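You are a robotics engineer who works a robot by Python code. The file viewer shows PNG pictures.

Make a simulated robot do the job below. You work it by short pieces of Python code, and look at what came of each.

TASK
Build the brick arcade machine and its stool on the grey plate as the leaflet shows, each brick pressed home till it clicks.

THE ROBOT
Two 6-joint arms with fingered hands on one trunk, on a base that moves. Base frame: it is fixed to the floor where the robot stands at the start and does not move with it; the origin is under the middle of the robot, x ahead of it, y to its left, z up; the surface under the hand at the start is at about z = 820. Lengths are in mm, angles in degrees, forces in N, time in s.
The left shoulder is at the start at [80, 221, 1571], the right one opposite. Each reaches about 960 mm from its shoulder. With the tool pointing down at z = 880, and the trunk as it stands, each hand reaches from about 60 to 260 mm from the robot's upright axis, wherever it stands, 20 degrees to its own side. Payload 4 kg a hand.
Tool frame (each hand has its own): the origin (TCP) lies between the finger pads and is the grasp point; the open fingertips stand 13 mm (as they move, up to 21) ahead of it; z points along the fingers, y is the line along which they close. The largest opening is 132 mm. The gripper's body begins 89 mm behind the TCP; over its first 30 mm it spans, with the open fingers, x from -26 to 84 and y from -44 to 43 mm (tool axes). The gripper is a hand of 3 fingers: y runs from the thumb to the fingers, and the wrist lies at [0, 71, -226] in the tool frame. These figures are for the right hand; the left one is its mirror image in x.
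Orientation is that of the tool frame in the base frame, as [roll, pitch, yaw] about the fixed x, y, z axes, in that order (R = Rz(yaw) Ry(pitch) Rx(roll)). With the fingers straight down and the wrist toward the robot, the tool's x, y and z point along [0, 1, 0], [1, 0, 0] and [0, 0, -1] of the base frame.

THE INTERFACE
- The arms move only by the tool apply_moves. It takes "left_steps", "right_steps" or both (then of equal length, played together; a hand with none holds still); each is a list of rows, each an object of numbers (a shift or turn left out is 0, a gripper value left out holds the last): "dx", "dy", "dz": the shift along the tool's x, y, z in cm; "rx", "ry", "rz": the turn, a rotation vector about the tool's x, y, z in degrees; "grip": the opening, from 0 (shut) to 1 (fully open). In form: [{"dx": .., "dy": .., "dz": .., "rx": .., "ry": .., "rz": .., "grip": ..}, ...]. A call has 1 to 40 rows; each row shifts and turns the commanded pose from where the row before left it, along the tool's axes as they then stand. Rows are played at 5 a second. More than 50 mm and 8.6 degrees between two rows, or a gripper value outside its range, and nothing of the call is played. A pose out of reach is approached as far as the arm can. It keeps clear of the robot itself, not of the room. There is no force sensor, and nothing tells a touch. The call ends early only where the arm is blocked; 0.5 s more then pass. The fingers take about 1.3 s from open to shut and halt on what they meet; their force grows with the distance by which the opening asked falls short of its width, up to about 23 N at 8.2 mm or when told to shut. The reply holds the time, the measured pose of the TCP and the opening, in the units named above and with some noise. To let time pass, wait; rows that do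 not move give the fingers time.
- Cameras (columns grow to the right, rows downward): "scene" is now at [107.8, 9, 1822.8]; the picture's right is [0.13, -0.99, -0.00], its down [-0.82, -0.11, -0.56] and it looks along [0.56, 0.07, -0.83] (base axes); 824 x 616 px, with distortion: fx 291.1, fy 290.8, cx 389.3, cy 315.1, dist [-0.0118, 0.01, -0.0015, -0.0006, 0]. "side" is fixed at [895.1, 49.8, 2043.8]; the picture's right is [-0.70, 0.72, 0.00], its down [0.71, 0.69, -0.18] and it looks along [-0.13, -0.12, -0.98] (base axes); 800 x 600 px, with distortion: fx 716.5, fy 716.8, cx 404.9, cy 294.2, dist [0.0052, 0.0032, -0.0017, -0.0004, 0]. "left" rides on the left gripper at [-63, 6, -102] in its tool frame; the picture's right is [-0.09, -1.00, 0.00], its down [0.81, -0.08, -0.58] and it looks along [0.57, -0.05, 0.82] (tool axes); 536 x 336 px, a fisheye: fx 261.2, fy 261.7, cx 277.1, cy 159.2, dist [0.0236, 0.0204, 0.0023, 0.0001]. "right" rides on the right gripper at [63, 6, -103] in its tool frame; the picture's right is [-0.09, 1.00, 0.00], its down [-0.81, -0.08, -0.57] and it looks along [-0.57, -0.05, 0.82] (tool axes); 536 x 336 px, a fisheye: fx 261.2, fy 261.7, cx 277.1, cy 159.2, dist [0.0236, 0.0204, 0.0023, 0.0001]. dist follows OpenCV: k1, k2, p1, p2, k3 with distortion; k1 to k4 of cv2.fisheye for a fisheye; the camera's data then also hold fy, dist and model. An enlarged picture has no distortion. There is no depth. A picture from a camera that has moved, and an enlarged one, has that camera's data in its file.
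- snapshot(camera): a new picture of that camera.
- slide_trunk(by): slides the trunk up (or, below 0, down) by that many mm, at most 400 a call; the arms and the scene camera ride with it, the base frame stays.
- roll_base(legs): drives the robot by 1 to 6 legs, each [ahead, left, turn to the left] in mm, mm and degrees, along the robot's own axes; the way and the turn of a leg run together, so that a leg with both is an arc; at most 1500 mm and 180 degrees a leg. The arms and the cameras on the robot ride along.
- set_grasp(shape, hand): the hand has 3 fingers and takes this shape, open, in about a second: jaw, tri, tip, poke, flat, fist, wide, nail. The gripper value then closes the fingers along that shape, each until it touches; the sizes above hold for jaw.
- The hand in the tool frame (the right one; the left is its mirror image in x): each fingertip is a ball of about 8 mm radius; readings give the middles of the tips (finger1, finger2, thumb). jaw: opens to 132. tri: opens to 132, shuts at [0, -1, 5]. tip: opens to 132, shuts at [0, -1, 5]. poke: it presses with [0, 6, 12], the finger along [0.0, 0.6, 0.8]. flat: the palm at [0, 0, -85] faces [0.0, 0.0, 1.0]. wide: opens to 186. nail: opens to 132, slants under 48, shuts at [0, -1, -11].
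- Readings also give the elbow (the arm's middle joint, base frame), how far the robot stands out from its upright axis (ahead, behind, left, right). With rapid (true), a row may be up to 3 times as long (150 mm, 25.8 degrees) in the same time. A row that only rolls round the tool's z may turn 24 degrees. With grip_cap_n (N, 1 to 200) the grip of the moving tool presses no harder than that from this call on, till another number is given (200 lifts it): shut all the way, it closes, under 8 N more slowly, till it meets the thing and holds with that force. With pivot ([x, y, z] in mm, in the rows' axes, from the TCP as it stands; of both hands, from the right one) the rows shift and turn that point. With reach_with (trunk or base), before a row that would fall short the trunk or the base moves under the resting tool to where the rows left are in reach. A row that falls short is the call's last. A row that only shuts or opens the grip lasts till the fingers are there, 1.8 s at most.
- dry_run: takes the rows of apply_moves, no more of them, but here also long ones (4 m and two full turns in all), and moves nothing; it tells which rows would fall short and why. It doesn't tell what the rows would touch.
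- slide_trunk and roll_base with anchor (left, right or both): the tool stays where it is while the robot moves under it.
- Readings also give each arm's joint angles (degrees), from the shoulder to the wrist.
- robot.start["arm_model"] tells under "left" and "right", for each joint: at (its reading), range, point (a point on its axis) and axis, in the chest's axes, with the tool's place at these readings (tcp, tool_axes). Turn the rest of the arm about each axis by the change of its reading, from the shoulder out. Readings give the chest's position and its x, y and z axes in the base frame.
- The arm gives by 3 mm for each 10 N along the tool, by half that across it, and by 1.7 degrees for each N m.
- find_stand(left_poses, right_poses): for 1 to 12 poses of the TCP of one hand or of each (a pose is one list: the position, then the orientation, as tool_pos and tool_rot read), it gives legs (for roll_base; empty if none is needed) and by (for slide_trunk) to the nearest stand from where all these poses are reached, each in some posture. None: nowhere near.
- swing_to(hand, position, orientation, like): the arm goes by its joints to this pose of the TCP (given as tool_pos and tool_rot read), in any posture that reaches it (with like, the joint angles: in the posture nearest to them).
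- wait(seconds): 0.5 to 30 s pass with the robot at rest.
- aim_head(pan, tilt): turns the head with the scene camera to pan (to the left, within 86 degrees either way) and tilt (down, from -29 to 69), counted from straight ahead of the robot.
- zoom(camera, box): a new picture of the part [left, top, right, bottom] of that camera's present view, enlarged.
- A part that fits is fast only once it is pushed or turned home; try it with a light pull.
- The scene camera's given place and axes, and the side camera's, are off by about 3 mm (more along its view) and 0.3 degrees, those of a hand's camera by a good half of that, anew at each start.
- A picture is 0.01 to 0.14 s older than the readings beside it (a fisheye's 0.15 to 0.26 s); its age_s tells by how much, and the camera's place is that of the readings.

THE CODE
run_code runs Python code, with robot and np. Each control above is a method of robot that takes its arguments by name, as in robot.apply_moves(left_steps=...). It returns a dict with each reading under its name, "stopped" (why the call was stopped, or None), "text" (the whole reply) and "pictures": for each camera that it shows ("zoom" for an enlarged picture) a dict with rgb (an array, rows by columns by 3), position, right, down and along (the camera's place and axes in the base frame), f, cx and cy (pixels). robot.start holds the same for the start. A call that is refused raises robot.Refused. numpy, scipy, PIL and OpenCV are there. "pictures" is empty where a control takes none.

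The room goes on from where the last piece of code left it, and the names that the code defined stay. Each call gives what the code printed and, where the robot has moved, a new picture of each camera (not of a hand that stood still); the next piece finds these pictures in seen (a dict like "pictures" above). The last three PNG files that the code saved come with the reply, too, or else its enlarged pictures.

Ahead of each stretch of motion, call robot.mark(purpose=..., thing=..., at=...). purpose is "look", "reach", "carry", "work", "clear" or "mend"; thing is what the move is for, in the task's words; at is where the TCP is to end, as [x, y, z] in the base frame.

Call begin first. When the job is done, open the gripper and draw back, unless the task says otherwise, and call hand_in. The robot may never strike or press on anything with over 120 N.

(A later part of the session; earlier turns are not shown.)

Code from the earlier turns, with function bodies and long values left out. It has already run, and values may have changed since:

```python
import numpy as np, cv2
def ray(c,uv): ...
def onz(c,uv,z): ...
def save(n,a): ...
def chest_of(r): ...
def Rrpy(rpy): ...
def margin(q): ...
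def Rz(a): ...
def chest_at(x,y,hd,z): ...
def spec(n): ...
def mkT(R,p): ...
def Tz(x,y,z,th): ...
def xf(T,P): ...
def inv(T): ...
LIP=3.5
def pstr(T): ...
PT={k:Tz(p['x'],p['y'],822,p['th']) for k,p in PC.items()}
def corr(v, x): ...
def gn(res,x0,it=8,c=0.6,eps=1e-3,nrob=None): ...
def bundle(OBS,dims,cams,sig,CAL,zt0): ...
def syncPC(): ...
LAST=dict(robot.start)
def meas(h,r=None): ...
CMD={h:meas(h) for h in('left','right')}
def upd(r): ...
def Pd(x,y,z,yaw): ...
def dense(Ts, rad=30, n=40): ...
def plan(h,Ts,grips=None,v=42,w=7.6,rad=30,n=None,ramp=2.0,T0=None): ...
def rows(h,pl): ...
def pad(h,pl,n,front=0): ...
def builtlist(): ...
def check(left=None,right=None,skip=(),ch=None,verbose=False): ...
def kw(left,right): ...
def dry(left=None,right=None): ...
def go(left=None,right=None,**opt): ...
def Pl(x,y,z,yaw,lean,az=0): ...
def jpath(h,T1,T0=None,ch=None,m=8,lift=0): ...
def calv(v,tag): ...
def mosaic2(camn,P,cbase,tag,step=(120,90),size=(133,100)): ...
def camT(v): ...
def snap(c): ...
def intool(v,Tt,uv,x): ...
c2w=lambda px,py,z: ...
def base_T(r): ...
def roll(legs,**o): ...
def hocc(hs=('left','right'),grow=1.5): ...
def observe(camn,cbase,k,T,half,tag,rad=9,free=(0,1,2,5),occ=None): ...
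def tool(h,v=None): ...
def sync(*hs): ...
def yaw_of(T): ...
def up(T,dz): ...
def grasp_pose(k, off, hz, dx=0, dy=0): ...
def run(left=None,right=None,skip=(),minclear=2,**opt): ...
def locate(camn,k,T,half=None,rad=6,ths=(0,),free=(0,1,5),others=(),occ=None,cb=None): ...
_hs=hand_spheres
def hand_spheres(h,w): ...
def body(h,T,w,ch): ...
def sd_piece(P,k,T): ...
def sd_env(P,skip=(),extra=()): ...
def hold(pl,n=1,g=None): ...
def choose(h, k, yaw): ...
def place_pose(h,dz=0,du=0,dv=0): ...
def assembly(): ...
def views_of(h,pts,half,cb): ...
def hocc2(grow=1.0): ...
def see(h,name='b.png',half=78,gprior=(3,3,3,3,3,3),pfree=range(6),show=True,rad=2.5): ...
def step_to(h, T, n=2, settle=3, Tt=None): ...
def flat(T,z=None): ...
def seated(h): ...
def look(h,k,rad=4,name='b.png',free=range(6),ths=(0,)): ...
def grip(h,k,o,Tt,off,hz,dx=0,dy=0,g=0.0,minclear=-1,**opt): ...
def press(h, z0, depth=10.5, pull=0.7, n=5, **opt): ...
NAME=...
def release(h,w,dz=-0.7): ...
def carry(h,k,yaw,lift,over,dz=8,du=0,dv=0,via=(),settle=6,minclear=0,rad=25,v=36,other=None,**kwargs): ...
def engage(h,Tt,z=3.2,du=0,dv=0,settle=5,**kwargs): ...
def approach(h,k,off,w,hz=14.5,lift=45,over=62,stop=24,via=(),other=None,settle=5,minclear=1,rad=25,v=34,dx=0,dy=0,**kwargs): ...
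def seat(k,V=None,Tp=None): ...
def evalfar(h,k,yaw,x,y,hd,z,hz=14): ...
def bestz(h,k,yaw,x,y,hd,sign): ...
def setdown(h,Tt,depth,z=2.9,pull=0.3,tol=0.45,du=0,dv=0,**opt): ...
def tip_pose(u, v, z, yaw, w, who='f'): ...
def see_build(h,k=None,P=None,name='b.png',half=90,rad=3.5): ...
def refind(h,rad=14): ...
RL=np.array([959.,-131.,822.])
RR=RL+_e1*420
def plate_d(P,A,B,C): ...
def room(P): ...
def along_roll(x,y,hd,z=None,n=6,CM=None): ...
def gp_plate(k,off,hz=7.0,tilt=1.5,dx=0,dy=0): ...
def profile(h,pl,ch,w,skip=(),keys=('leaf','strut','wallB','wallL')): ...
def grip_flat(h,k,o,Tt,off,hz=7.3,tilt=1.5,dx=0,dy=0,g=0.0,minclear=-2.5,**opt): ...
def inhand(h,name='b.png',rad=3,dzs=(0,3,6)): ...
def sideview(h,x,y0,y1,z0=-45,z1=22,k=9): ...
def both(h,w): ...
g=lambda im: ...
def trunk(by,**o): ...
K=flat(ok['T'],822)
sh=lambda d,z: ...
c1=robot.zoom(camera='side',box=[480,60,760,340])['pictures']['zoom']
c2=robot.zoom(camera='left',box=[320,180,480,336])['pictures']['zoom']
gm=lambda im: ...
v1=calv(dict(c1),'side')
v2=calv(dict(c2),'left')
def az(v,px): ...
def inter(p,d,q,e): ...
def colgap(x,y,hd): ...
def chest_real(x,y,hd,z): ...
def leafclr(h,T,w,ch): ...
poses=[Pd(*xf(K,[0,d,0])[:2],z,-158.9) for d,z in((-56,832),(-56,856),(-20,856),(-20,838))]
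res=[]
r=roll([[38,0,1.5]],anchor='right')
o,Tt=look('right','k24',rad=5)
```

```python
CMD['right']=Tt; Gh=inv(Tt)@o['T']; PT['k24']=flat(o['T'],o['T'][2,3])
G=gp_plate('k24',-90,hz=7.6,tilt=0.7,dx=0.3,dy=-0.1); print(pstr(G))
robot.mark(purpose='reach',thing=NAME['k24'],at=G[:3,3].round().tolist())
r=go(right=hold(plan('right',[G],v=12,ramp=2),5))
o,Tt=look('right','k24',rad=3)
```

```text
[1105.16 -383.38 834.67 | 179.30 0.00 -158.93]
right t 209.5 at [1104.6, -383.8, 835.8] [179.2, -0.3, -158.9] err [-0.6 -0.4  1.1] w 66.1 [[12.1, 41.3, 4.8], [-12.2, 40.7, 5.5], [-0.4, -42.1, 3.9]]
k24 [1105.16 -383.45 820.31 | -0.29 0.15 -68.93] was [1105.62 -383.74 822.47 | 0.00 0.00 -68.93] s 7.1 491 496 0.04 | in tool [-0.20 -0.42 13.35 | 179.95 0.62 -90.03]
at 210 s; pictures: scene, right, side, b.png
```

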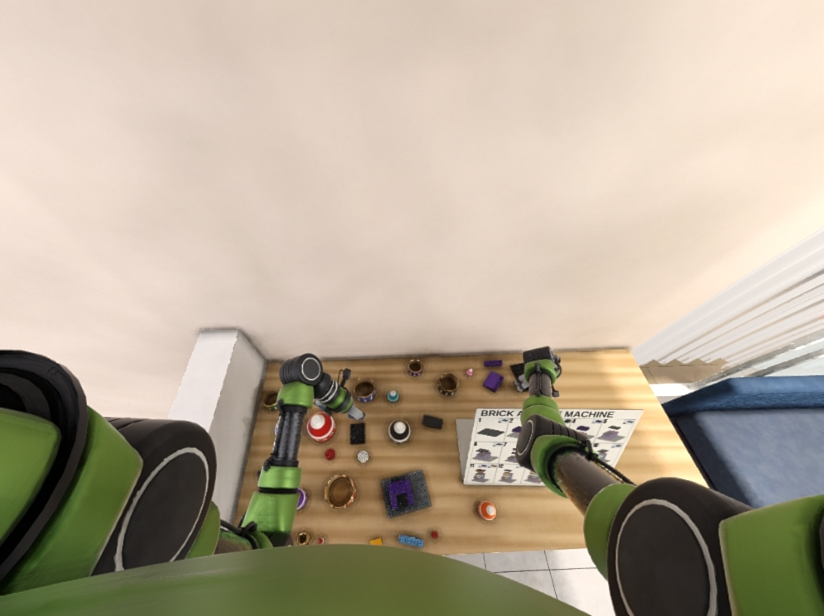

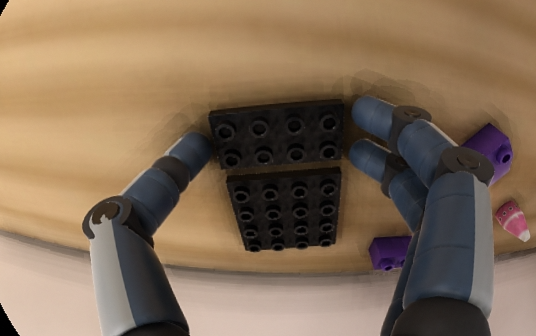

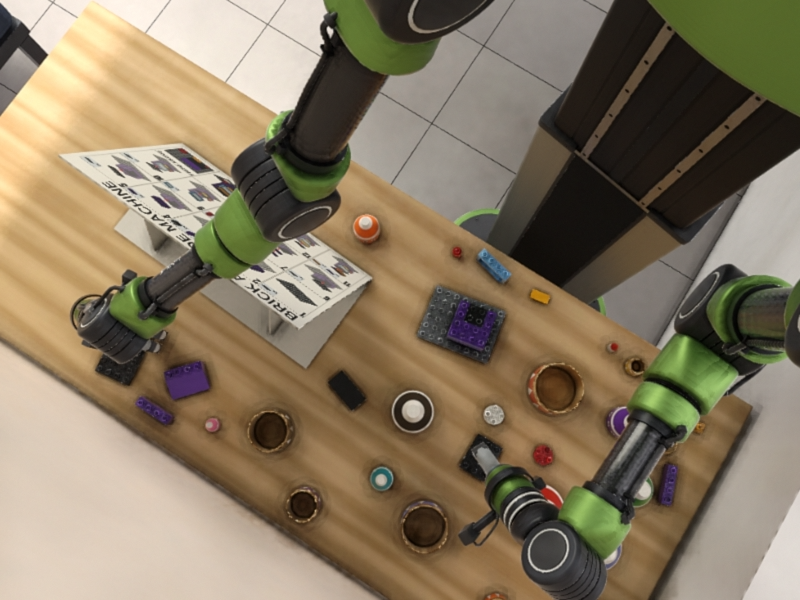

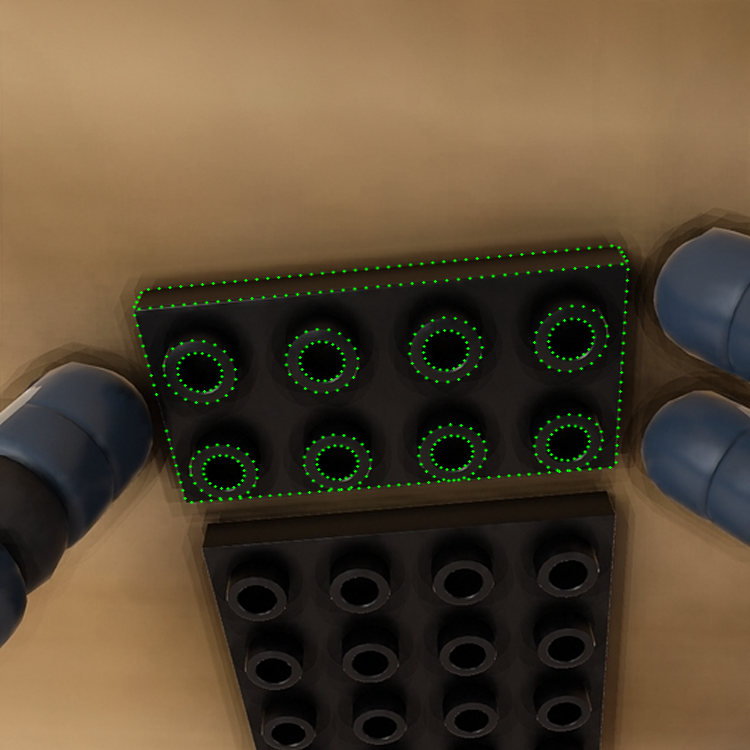

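```python
C=CMD['right']; G=up(C,-1.6)@mkT(np.eye(3),[0,-0.8,0])
r=go(right=[(G,None),(G,None),(G,54/132),(G,None),(G,None)],grip_cap_n=2)
o,Tt=look('right','k24',rad=3)
```

```text
right t 211.0 at [1104.0, -384.6, 832.8] [179.4, -0.3, -158.8] err [-1.4 -0.5 -0.3] w 59.6 [[11.8, 37.2, 4.7], [-12.4, 36.2, 5.0], [-0.7, -40.0, 4.4]]
k24 [1103.96 -383.91 820.56 | -0.32 0.28 -68.86] was [1105.62 -383.74 822.47 | 0.00 0.00 -68.93] s 7.6 461 469 0.02 | in tool [-0.29 -0.05 12.25 | 179.97 0.40 -90.04]
at 211 s; pictures: scene, right, side, b.png
```

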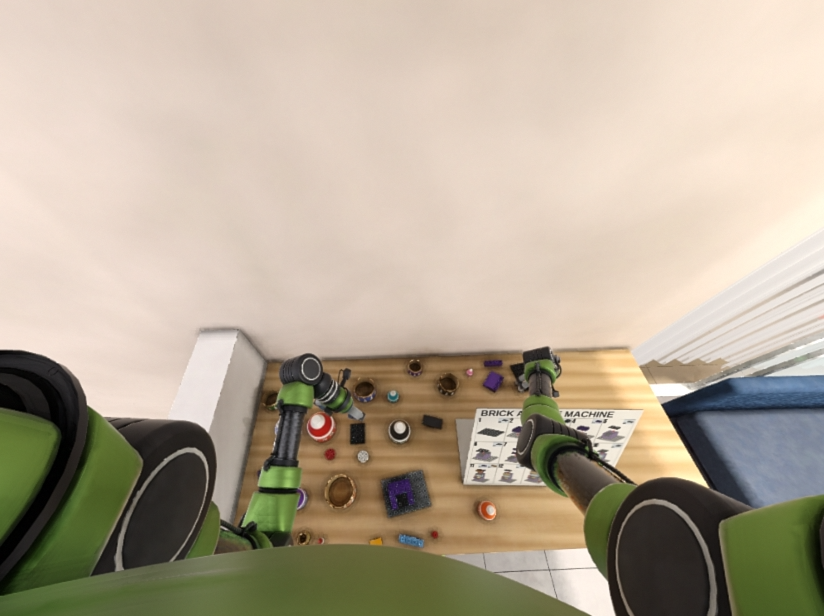

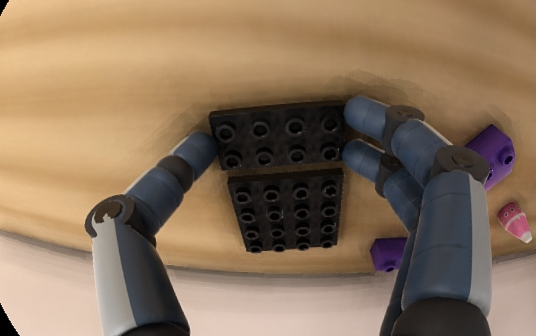

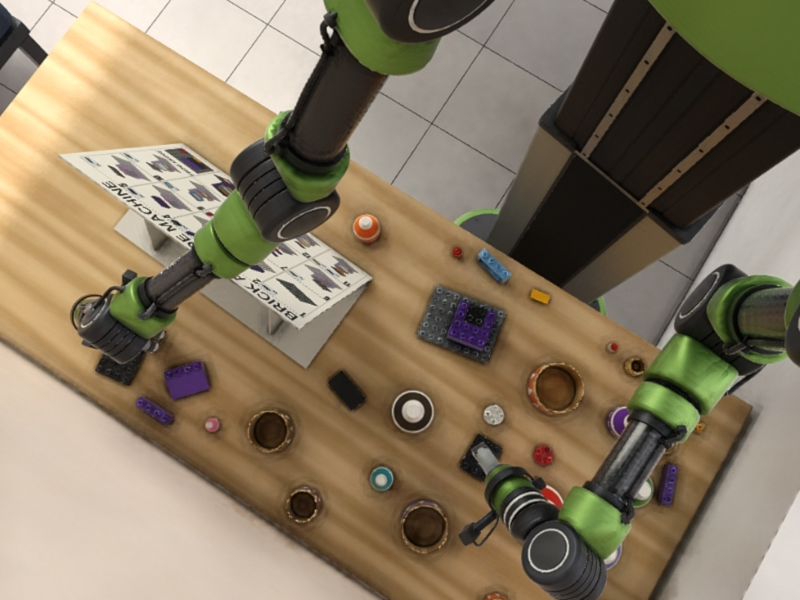

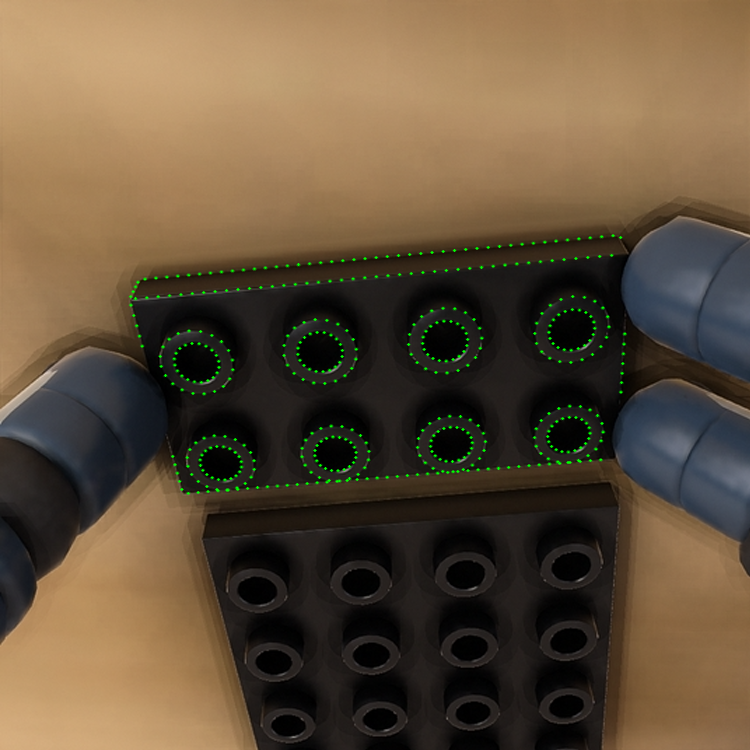

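```python
C=CMD['right']; n=K[:3,1]
sh=lambda d,z:mkT(C[:3,:3],C[:3,3]+n*d+[0,0,z])
pl=[(sh(3,21),None),(sh(37,22),None),(sh(37.5,14),None),(sh(37.5,9),None)]
robot.mark(purpose='carry',thing=NAME['k24'],at=pl[-1][0][:3,3].round().tolist())
r=run(right=hold(pl,4),skip=('k24','k44'))
save('b.png',robot.zoom(camera='right',box=[170,20,390,240])['pictures']['zoom']['rgb'])
```

```text
{'right': {'n': 8, 'clear': (30.4, 'slope', 'fing', 3), 'margin': (28, 3), 'jump': 11, 'q': [16, 30, 30, -47, -45, -95]}, 'arms': 354} 
right t 212.7 at [1139.0, -370.9, 844.4] [179.2, -0.3, -159.0] err [-1.4 -0.3  2.3] w 53.8 [[12.6, 34.9, 5.2], [-12.2, 34.8, 5.1], [-0.2, -35.8, 4.8]]
at 213 s; pictures: scene, right, side, b.png
```

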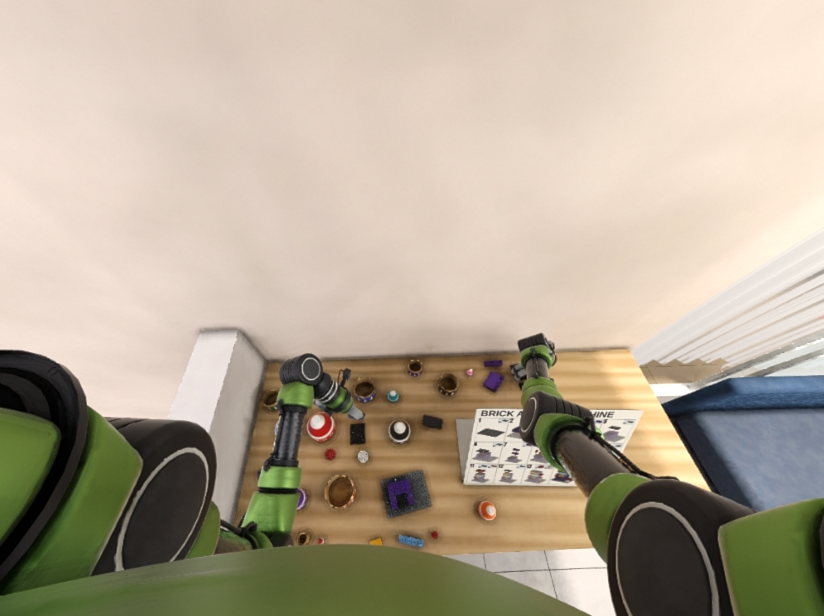

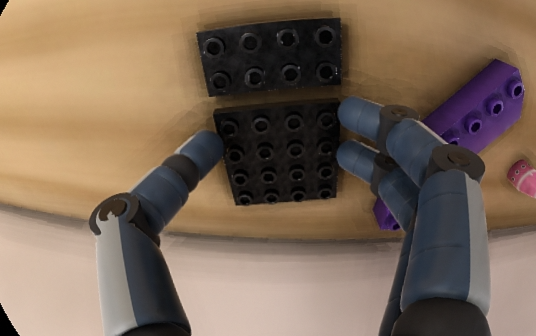

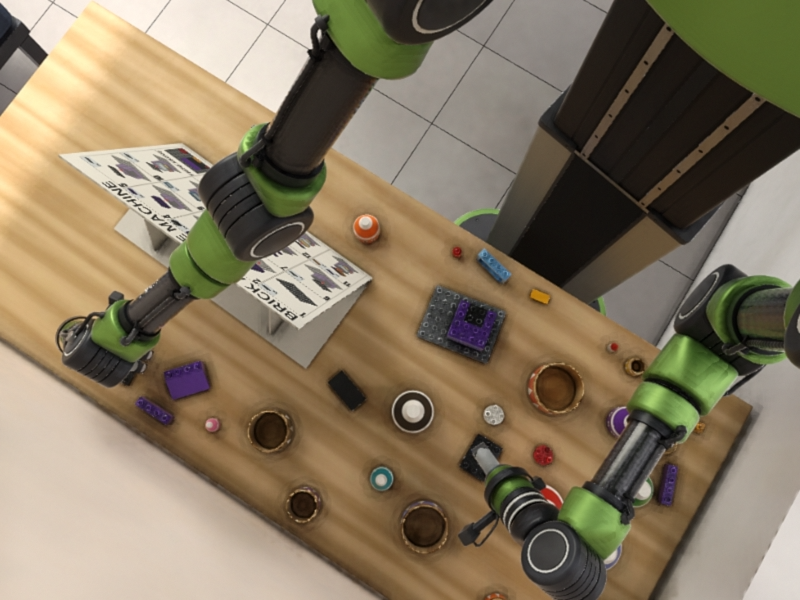

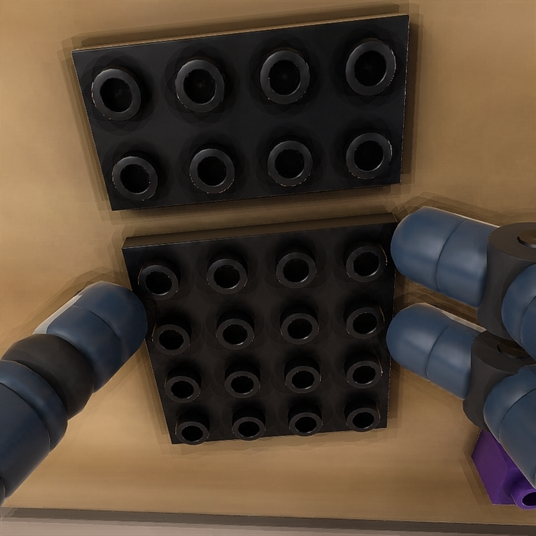

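```python
PT['k24']=K@Tz(0,-56.5,0,0); o,Tt=look('right','k24',rad=4,name=None)
cb=snap('right'); ok=locate('right','k44',PT['k44'],rad=4,free=(0,1,2,5),occ=hocc2(),cb=cb); print('k24 in k44',pstr(inv(ok['T'])@o['T'])); PT['k24']=flat(o['T'],822); PT['k44']=flat(ok['T'],822)
_hs_jaw=_hs
SHAPE={'left':'nail','right':'jaw'}
def _hs(h,w):
    if SHAPE[h]=='jaw' or w>74: return _hs_jaw(h,w)
    f=np.clip((72-w)/24,0,1); z=5-16*f; y=w/2+8.5; S=[]
    for (yy,zz,r) in [(y,z,8),(y+7+5*f,z-11+5*f,8.5),(y+14+9*f,z-22+11*f,10),(y+19+11*f,z-34+11*f,11.5),(y+24+11*f,-46,13.5),((y+24+11*f+33)/2,-67,13)]:
        S+=[(12,yy,zz,r),(-12,yy,zz,r),(0,-yy,zz,r+0.5)]
    return np.vstack([np.array(S,float),_hs_jaw(h,w)[18:]])
print(LIP)
for k,yaws in(('r22',(-170,-160,-148,-135,170)),('ktile',(-95,85,-145)),('k34',(-167,-150,-135))):
    for yaw in yaws:
        T=PT[k]; G=Pd(T[0,3],T[1,3],820,yaw); print(k,yaw,check(left=[(G,42/132)],skip=(k,))['left'])
save('b.png',seen['side']['rgb'])
```

```text
k24 [1105.26 -383.56 821.18 | 0.60 0.53 -69.00] was [1103.29 -383.51 822.00 | 0.00 0.00 -68.88] s 6.9 499 499 0.03 | in tool [37.31 -0.20 21.52 | -179.12 0.33 -89.96]
k24 in k44 [-0.17 -56.25 0.08 | 0.60 0.53 0.04]
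3.5
r22 -170 {'n': 1, 'clear': (-4.7, 'doll5', 'cam', 0), 'margin': (35, 0), 'jump': 0, 'q': [24, -27, 91, 39, -80, 62]}
r22 -160 {'n': 1, 'clear': (-13.1, 'doll5', 'cam', 0), 'margin': (38, 0), 'jump': 0, 'q': [25, -28, 92, 42, -74, 68]}
r22 -148 {'n': 1, 'clear': (-12.8, 'doll5', 'cam', 0), 'margin': (36, 0), 'jump': 0, 'q': [25, -30, 93, 45, -66, 75]}
r22 -135 {'n': 1, 'clear': (-0.7, 'doll5', 'cam', 0), 'margin': (34, 0), 'jump': 0, 'q': [23, -32, 94, 47, -56, 84]}
r22 170 {'n': 1, 'clear': (-3.1, 'doll5', 'fing', 0), 'margin': (25, 0), 'jump': 0, 'q': [21, -24, 90, 33, -90, 50]}
ktile -95 {'n': 1, 'clear': (28.5, 'doll13', 'fing', 0), 'margin': (53, 0), 'jump': 0, 'q': [-54, 6, 61, -41, -46, -109]}
ktile 85 {'n': 1, 'clear': (1000000000.0,), 'margin': (-99, 0), 'jump': 0, 'q': None}
ktile -145 {'n': 1, 'clear': (2.7, 'doll0', 'fing', 0), 'margin': (14, 0), 'jump': 0, 'q': [-45, 3, 65, 15, -30, 158]}
k34 -167 {'n': 1, 'clear': (-5.3, 'doll5', 'fing', 0), 'margin': (47, 0), 'jump': 0, 'q': [-3, -19, 87, 44, -64, 85]}
k34 -150 {'n': 1, 'clear': (1.9, 'doll5', 'fing', 0), 'margin': (44, 0), 'jump': 0, 'q': [-5, -22, 89, 44, -51, 99]}
k34 -135 {'n': 1, 'clear': (15.4, 'doll5', 'fing', 0), 'margin': (42, 0), 'jump': 0, 'q': [-9, -24, 90, 39, -39, 117]}
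at 213 s; pictures: b.png
```

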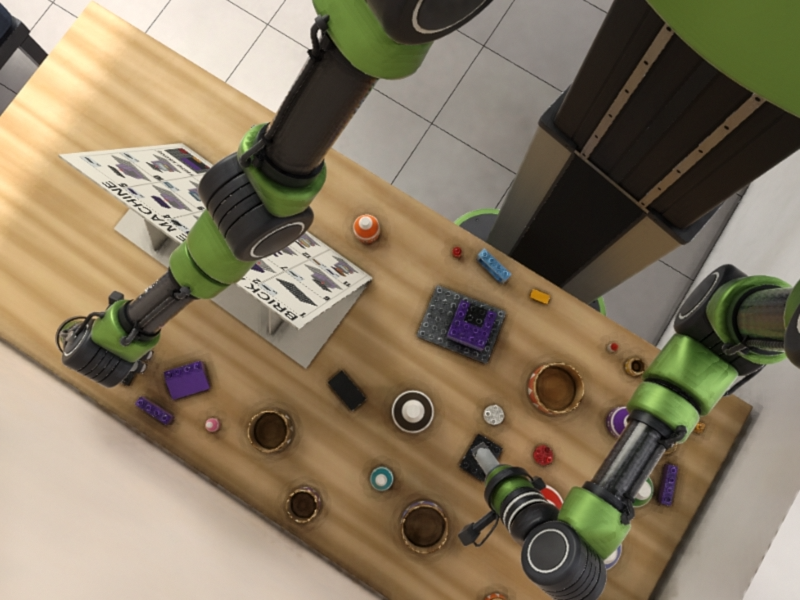

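```python
ch=chest_of(LAST)
for z in(834,819):
  print('z',z)
  for (x,y) in((1070,-385),(1085,-385),(1100,-385),(1115,-400),(1130,-400),(1085,-420),(1100,-420),(1115,-430),(1080,-340),(1100,-340)):
    print((x,y),' '.join('%d:%d/%d'%(yaw,*leafclr('right',Pd(x,y,z,yaw),48,ch)) for yaw in(-135,-145,-160,-175,-190,-205,-220,-235)))
```

```text
z 834
(1070, -385) -135:-19/34 -145:-14/50 -160:0/51 -175:16/46 -190:26/40 -205:35/30 -220:-99/-99 -235:-99/-99
(1085, -385) -135:-10/36 -145:-2/51 -160:14/47 -175:30/41 -190:40/33 -205:50/17 -220:-99/-99 -235:-99/-99
(1100, -385) -135:3/38 -145:13/46 -160:27/42 -175:47/35 -190:55/22 -205:-99/-99 -220:-99/-99 -235:-99/-99
(1115, -400) -135:18/39 -145:27/39 -160:44/33 -175:62/22 -190:-99/-99 -205:-99/-99 -220:-99/-99 -235:-99/-99
(1130, -400) -135:33/36 -145:43/33 -160:65/24 -175:-99/-99 -190:-99/-99 -205:-99/-99 -220:-99/-99 -235:-99/-99
(1085, -420) -135:-9/31 -145:-1/47 -160:14/43 -175:30/36 -190:35/26 -205:-99/-99 -220:-99/-99 -235:-99/-99
(1100, -420) -135:4/33 -145:13/42 -160:29/37 -175:45/29 -190:-99/-99 -205:-99/-99 -220:-99/-99 -235:-99/-99
(1115, -430) -135:19/35 -145:29/34 -160:48/27 -175:-99/-99 -190:-99/-99 -205:-99/-99 -220:-99/-99 -235:-99/-99
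(1080, -340) -135:-13/43 -145:-5/56 -160:9/52 -175:25/47 -190:42/40 -205:52/31 -220:-99/-99 -235:-99/-99
(1100, -340) -135:4/45 -145:12/50 -160:27/46 -175:44/39 -190:62/30 -205:-99/-99 -220:-99/-99 -235:-99/-99
z 819
(1070, -385) -135:-26/37 -145:-18/50 -160:-2/46 -175:14/40 -190:23/32 -205:-99/-99 -220:-99/-99 -235:-99/-99
(1085, -385) -135:-13/40 -145:-4/45 -160:11/41 -175:31/33 -190:38/21 -205:-99/-99 -220:-99/-99 -235:-99/-99
(1100, -385) -135:2/42 -145:10/40 -160:27/34 -175:48/24 -190:-99/-99 -205:-99/-99 -220:-99/-99 -235:-99/-99
(1115, -400) -135:18/34 -145:28/31 -160:50/22 -175:-99/-99 -190:-99/-99 -205:-99/-99 -220:-99/-99 -235:-99/-99
(1130, -400) -135:36/26 -145:50/20 -160:-99/-99 -175:-99/-99 -190:-99/-99 -205:-99/-99 -220:-99/-99 -235:-99/-99
(1085, -420) -135:-13/34 -145:-4/41 -160:14/36 -175:28/27 -190:-99/-99 -205:-99/-99 -220:-99/-99 -235:-99/-99
(1100, -420) -135:3/37 -145:13/35 -160:31/28 -175:-99/-99 -190:-99/-99 -205:-99/-99 -220:-99/-99 -235:-99/-99
(1115, -430) -135:21/28 -145:32/24 -160:-99/-99 -175:-99/-99 -190:-99/-99 -205:-99/-99 -220:-99/-99 -235:-99/-99
(1080, -340) -135:-17/46 -145:-7/51 -160:6/46 -175:24/40 -190:40/32 -205:49/15 -220:-99/-99 -235:-99/-99
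(1100, -340) -135:1/47 -145:9/45 -160:26/39 -175:47/31 -190:-99/-99 -205:-99/-99 -220:-99/-99 -235:-99/-99
at 213 s; pictures: none, as the robot has not moved
```

```python
zf=lambda w:float(np.clip(5-(72-w)*16/24,-11,5))
def nail_pose(T,yaw,w,gap=0,tilt=0.7):
    # tips' bottoms 'gap' above the surface the piece lies on
    G=Pd(T[0,3],T[1,3],T[2,3]+zf(w)+7.3+gap,yaw); return G@mkT(Rrpy([-tilt,0,0]),[0,0,0])
G=nail_pose(PT['k34'],-140,65,gap=22)
print(check(left=[(nail_pose(PT['k34'],-140,65),65/132),(nail_pose(PT['k34'],-140,48),48/132)],skip=('k34',)))
robot.mark(purpose='reach',thing=NAME['k34'],at=nail_pose(PT['k34'],-140,48)[:3,3].round().tolist())
pl=hold(plan('left',[up(G,105),G],[65/132,None],v=30,rad=25,ramp=2.5),5)
r=run(left=pl,minclear=6)
ol,Tl=look('left','k34',rad=4)
```

```text
{'left': {'n': 2, 'clear': (9.5, 'doll5', 'fing', 1), 'margin': (42, 0), 'jump': 3, 'q': [-8, -23, 89, 41, -43, 111]}, 'arms': 379}
{'left': {'n': 18, 'clear': (14.6, 'k34', 'fing', 12), 'margin': (8, 0), 'jump': 8, 'q': [-8, -25, 97, 37, -47, 116]}, 'arms': 346} 
left t 216.4 at [848.8, 182.8, 851.6] [179.4, -0.2, -140.2] err [ 1.  -0.5 -0. ] w 65.3 [[-12.1, 40.8, 1.0], [12.4, 40.7, 1.1], [0.0, -42.5, 0.3]]
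k34 [849.21 183.64 821.83 | 0.19 -0.01 13.10] was [847.81 183.28 822.00 | 0.00 0.00 13.01] s 7.8 712 717 0.03 | in tool [0.82 -0.92 30.37 | 179.57 0.51 -153.18]
at 216 s; pictures: scene, left, side, b.png
```

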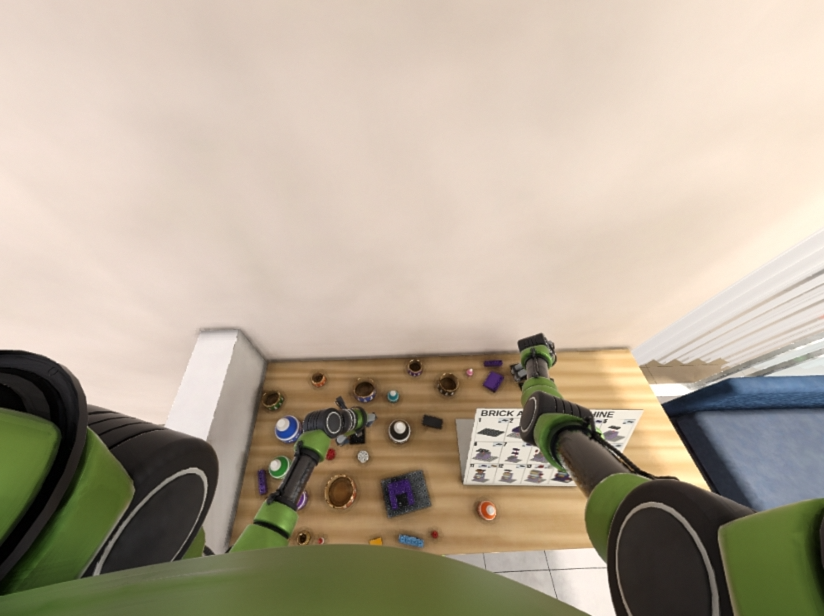

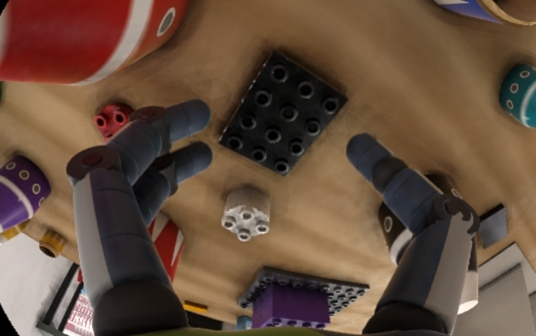

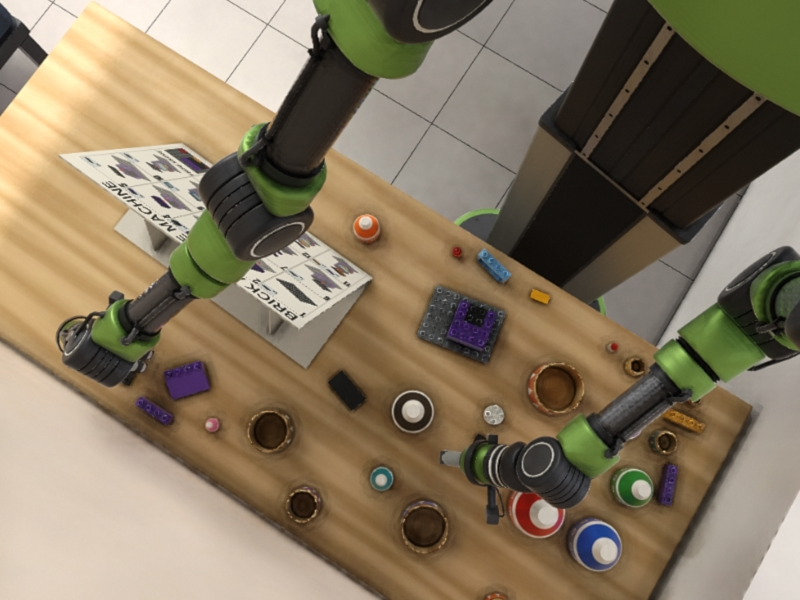

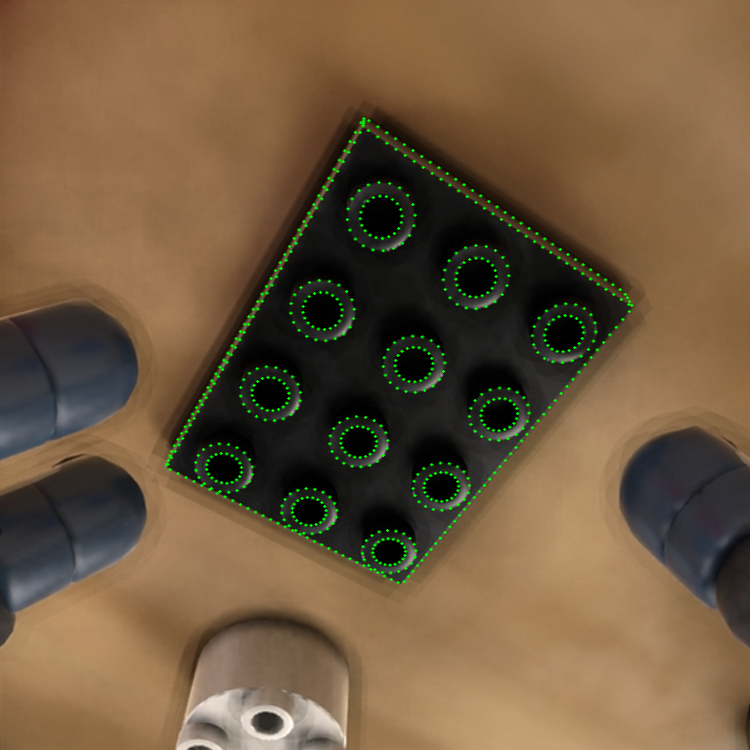

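```python
PT['k34']=flat(ol['T'],ol['T'][2,3]); CMD['left']=Tl
def tipgaps(T,G,tips,k):
    nx,ny,_,_=spec(k); P=xf(inv(T)@G,np.array(tips))[:,:2]; d=np.maximum(np.abs(P)-[nx*8-0.24,ny*8-0.24],0); return (np.hypot(d[:,0],d[:,1])-[7.1,7.1,8.4]).round(1)
G0=nail_pose(PT['k34'],-140,65,gap=0.8)
for dy in(0,1,2,3): print(dy,tipgaps(PT['k34'],G0@mkT(np.eye(3),[0,dy,0]),LAST['left_fingertips'],'k34'))
D=lambda dy:mkT(np.eye(3),[0,dy,0])
pl=hold(plan('left',[G0@D(2)],v=9,ramp=1.5),1)
for w,dy in((62,1.6),(59,1.2),(56,0.8),(53.5,0.4),(51,0)): pl.append((nail_pose(PT['k34'],-140,w,gap=0.3)@D(dy),w/132))
pl=hold(pl,4)
r=go(left=pl,grip_cap_n=5)
PT['k34']=PT['k34']@Tz(0,0,0,22); ol,Tl=look('left','k34',rad=5,ths=(-9,-6,-3,0,3,6))
```

```text
0 [11.  -0.2  5.7]
1 [11.9  0.7  4.8]
2 [12.8  1.6  4. ]
3 [13.7  2.5  3.1]
left t 219.8 at [850.1, 182.8, 825.5] [179.8, 0.3, -140.2] err [ 0.9 -0.8  5.1] w 58.3 [[-11.9, 35.5, -3.5], [12.0, 35.6, -3.8], [-0.1, -35.9, -5.3]]
k34 [850.35 179.71 820.53 | -0.07 0.15 17.47] was [849.21 183.64 821.83 | 0.00 0.00 35.10] s 4.8 682 697 0.03 | in tool [0.22 -2.68 4.83 | 179.71 -0.37 -157.73]
at 220 s; pictures: scene, left, side, b.png
```

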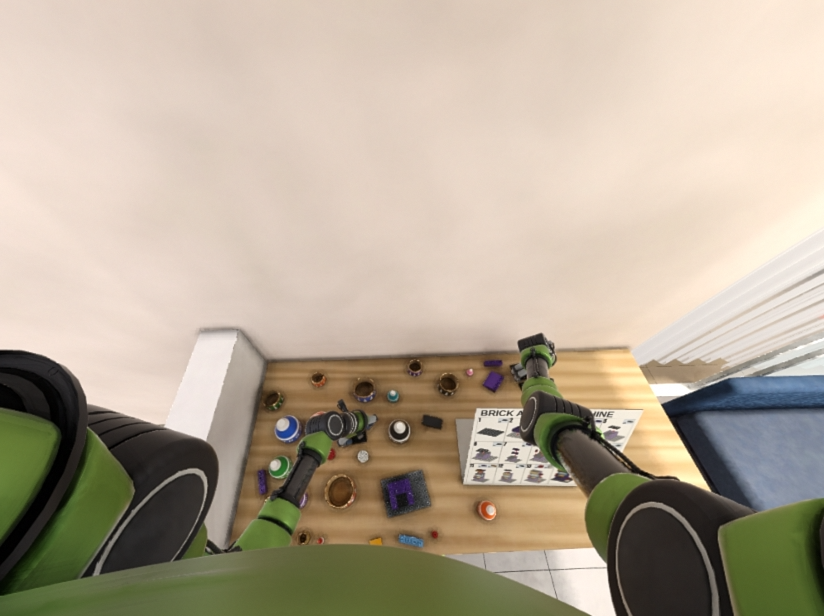

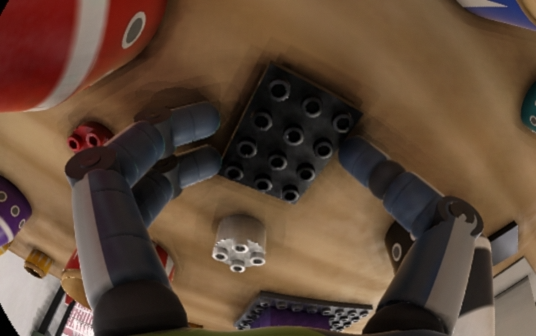

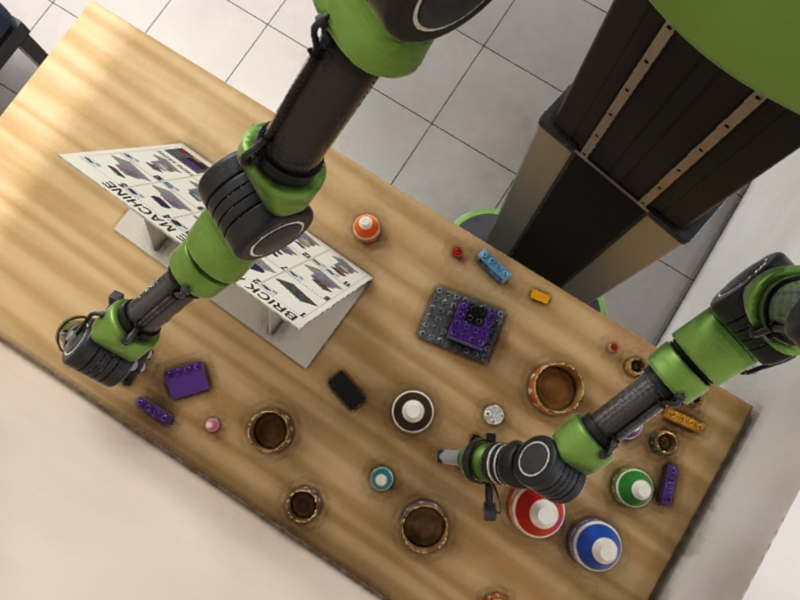

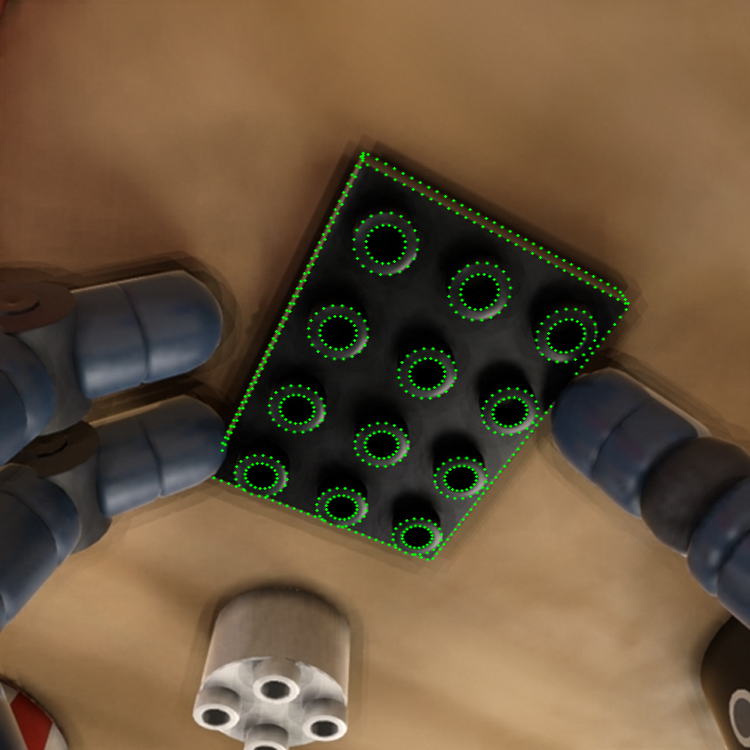

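```python
C=CMD['left']; U=up(C,4.2); V=Tz(3,-14,0,0)@U; V[:3,:3]=Rz(np.radians(6))@V[:3,:3]
pl=[(U,None)]+hold(plan('left',[V],n=4,ramp=1.5,T0=U),5)
robot.mark(purpose='work',thing=NAME['k34'],at=V[:3,3].round().tolist())
r=run(left=pl,skip=('k34',),minclear=3)
PT['k34']=Tz(853,167,822,30); ol,Tl=look('left','k34',rad=7,ths=(-15,-12,-9,-6,-3,0,3,6,9,12,15,18))
```

```text
{'left': {'n': 10, 'clear': (8.8, 'doll5', 'fing', 0), 'margin': (43, 0), 'jump': 5, 'q': [-13, -23, 90, 35, -38, 125]}, 'arms': 366} 
left t 222.0 at [851.0, 169.9, 823.8] [179.1, 0.1, -134.0] err [-1.2  0.3 -0.8] w 51.1 [[-11.9, 32.9, -8.5], [11.5, 33.2, -8.8], [-0.3, -33.7, -10.7]]
k34 [852.80 170.17 821.18 | -0.01 0.10 37.94] was [853.00 167.00 822.00 | 0.00 0.00 30.00] s 7.0 641 658 0.02 | in tool [-3.23 -0.59 2.34 | 179.11 -0.06 -171.87]
at 222 s; pictures: scene, left, side, b.png
```

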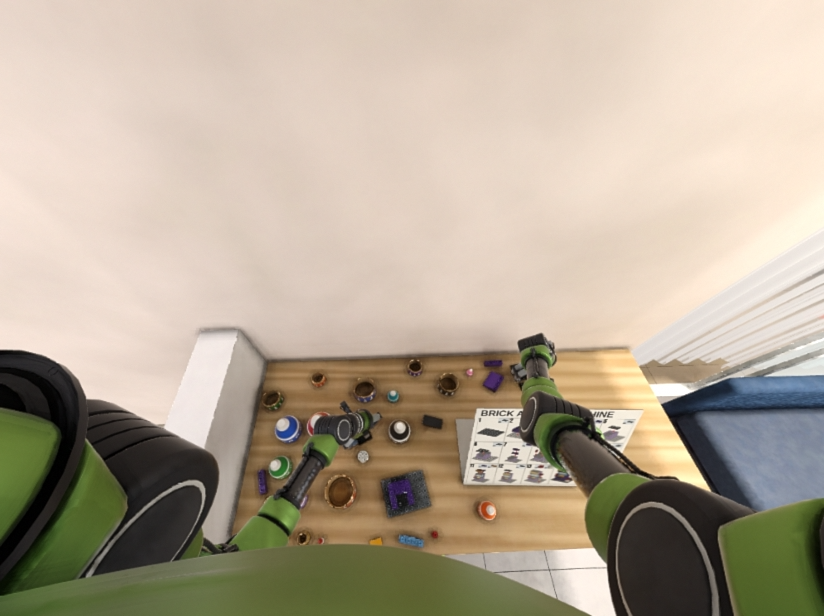

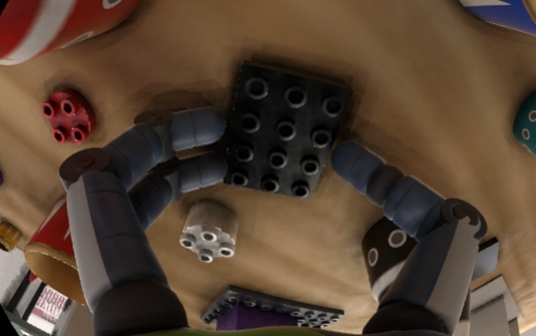

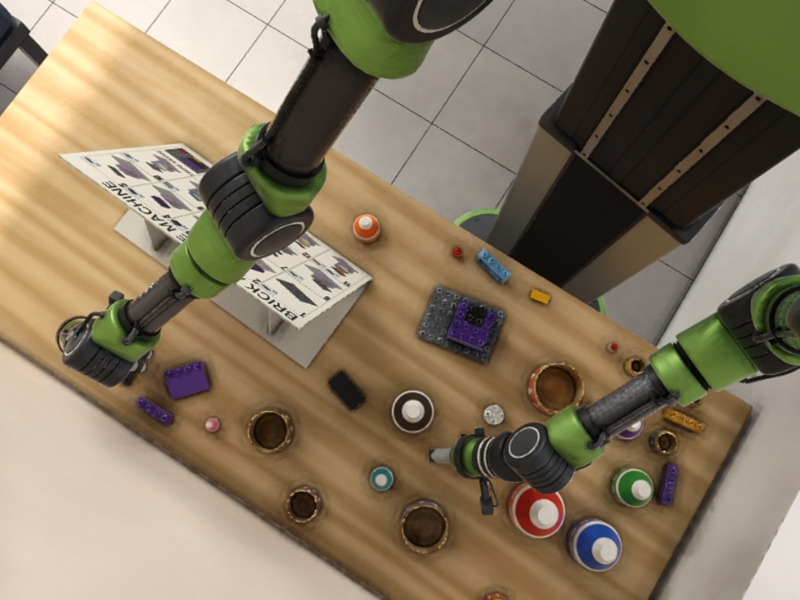

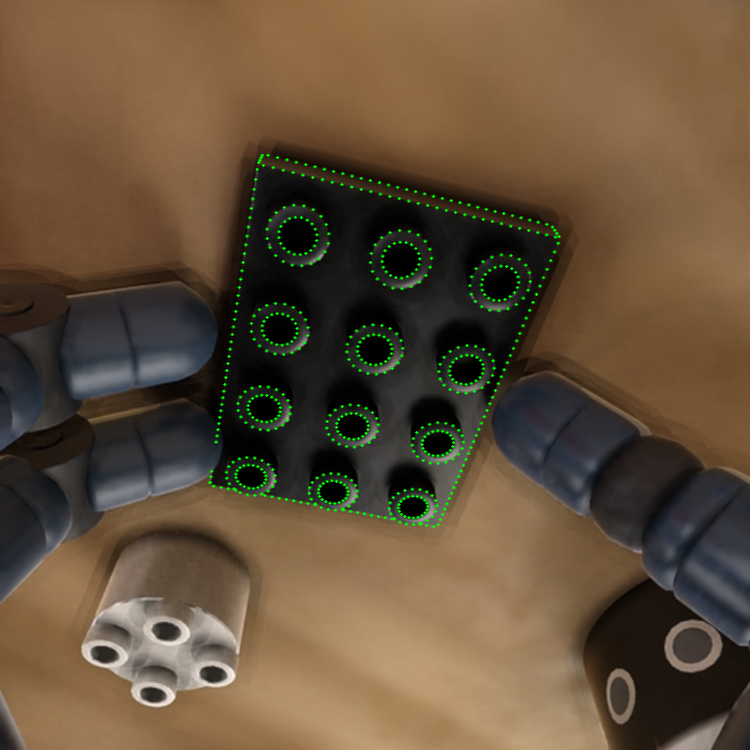

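```python
PT['k34']=flat(ol['T'],ol['T'][2,3]); CMD['left']=Tl
yw=yaw_of(PT['k34'])-180; G=nail_pose(PT['k34'],yw,51,gap=-1.8,tilt=1.0)@D(0.5); T1=G.copy(); T1[2,3]=Tl[2,3]; print(pstr(G),pstr(Tl))
robot.mark(purpose='reach',thing=NAME['k34'],at=G[:3,3].round().tolist())
r=run(left=hold(plan('left',[T1,G],n=5,ramp=1.2,rad=1),5),skip=('k34',),minclear=3)
ol,Tl=look('left','k34',rad=3)
```

```text
[852.49 170.57 817.69 | 179.00 0.00 -142.06] [850.15 168.23 823.52 | 179.12 0.09 -133.94]
{'left': {'n': 10, 'clear': (17.2, 'doll5', 'fing', 4), 'margin': (43, 0), 'jump': 4, 'q': [-11, -22, 88, 39, -43, 113]}, 'arms': 365} 
left t 224.1 at [852.7, 171.1, 820.1] [179.6, 0.0, -142.2] err [0.2 0.5 2.4] w 50.7 [[-12.5, 33.0, -9.2], [12.1, 34.6, -8.6], [-0.3, -33.7, -10.7]]
k34 [853.98 170.64 822.24 | -0.06 -0.38 37.96] was [852.80 170.17 821.18 | 0.00 0.00 37.94] s 7.3 637 659 0.02 | in tool [-0.35 -0.30 -1.49 | 179.50 0.19 179.95]
at 224 s; pictures: scene, left, side, b.png
```

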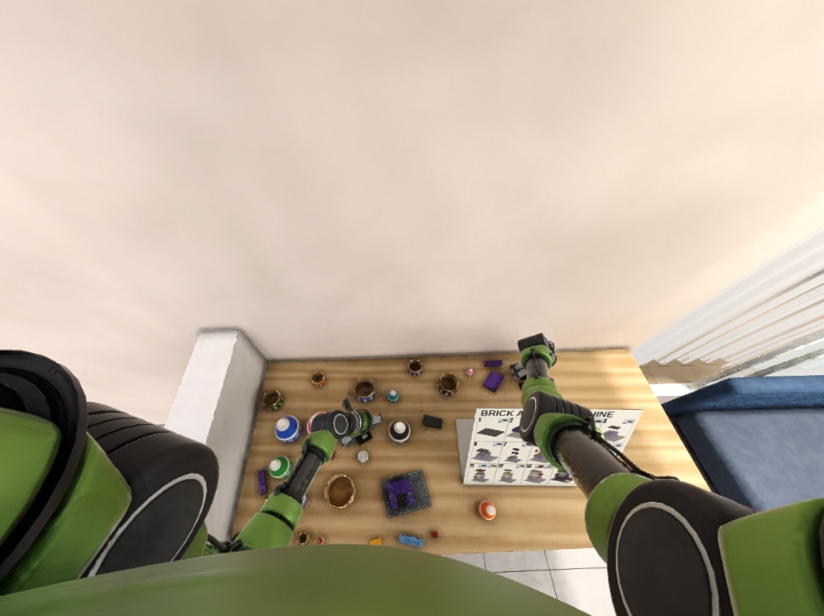

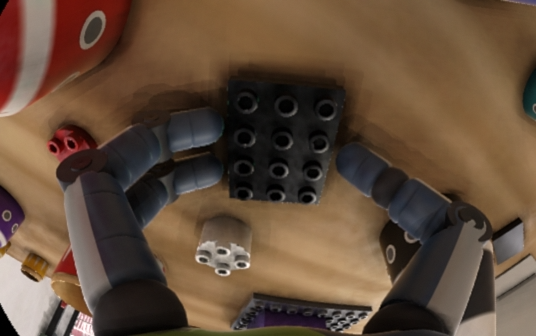

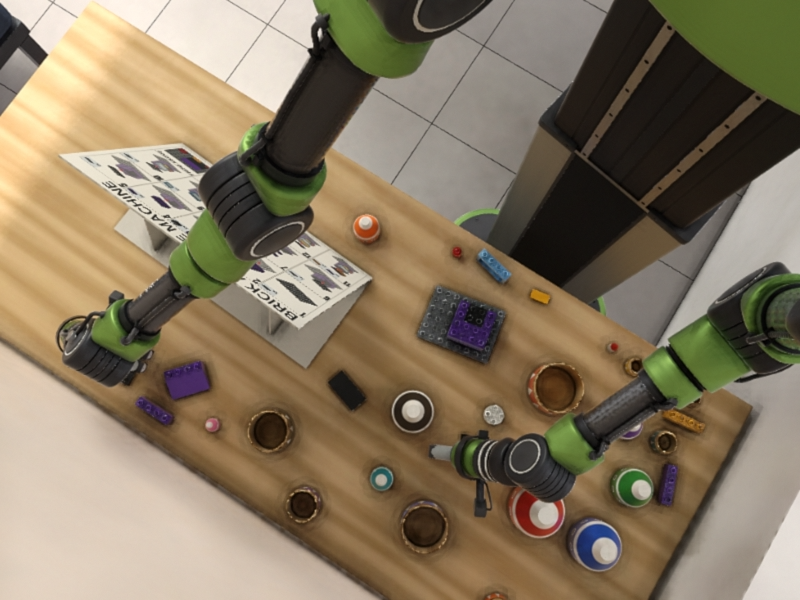

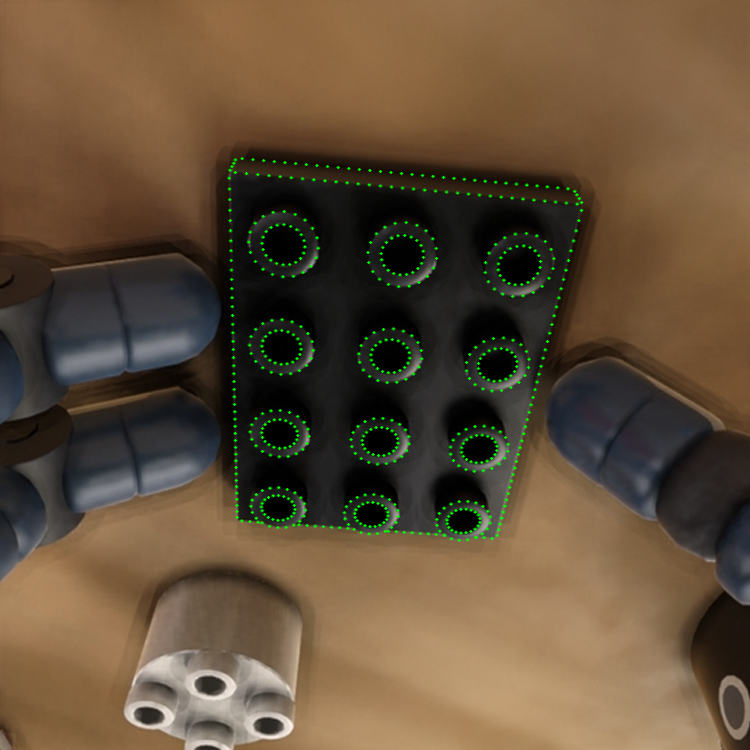

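```python
C=CMD['left']; G=up(C,-1.8)
r=go(left=[(G,None),(G,0.0),(G,None),(G,None)],grip_cap_n=5)
ol,Tl=look('left','k34',rad=3)
```

```text
left t 225.6 at [853.8, 171.3, 818.4] [179.4, 0.1, -142.1] err [1.3 0.7 2.5] w 42.2 [[-11.9, 27.7, -11.4], [12.0, 28.2, -10.8], [0.3, -29.3, -12.2]]
k34 [853.79 169.36 822.54 | -0.12 0.10 37.99] was [852.80 170.17 821.18 | 0.00 0.00 37.94] s 7.5 614 632 0.03 | in tool [0.17 -1.71 -2.96 | 179.22 -0.31 179.99]
at 226 s; pictures: scene, left, side, b.png
```

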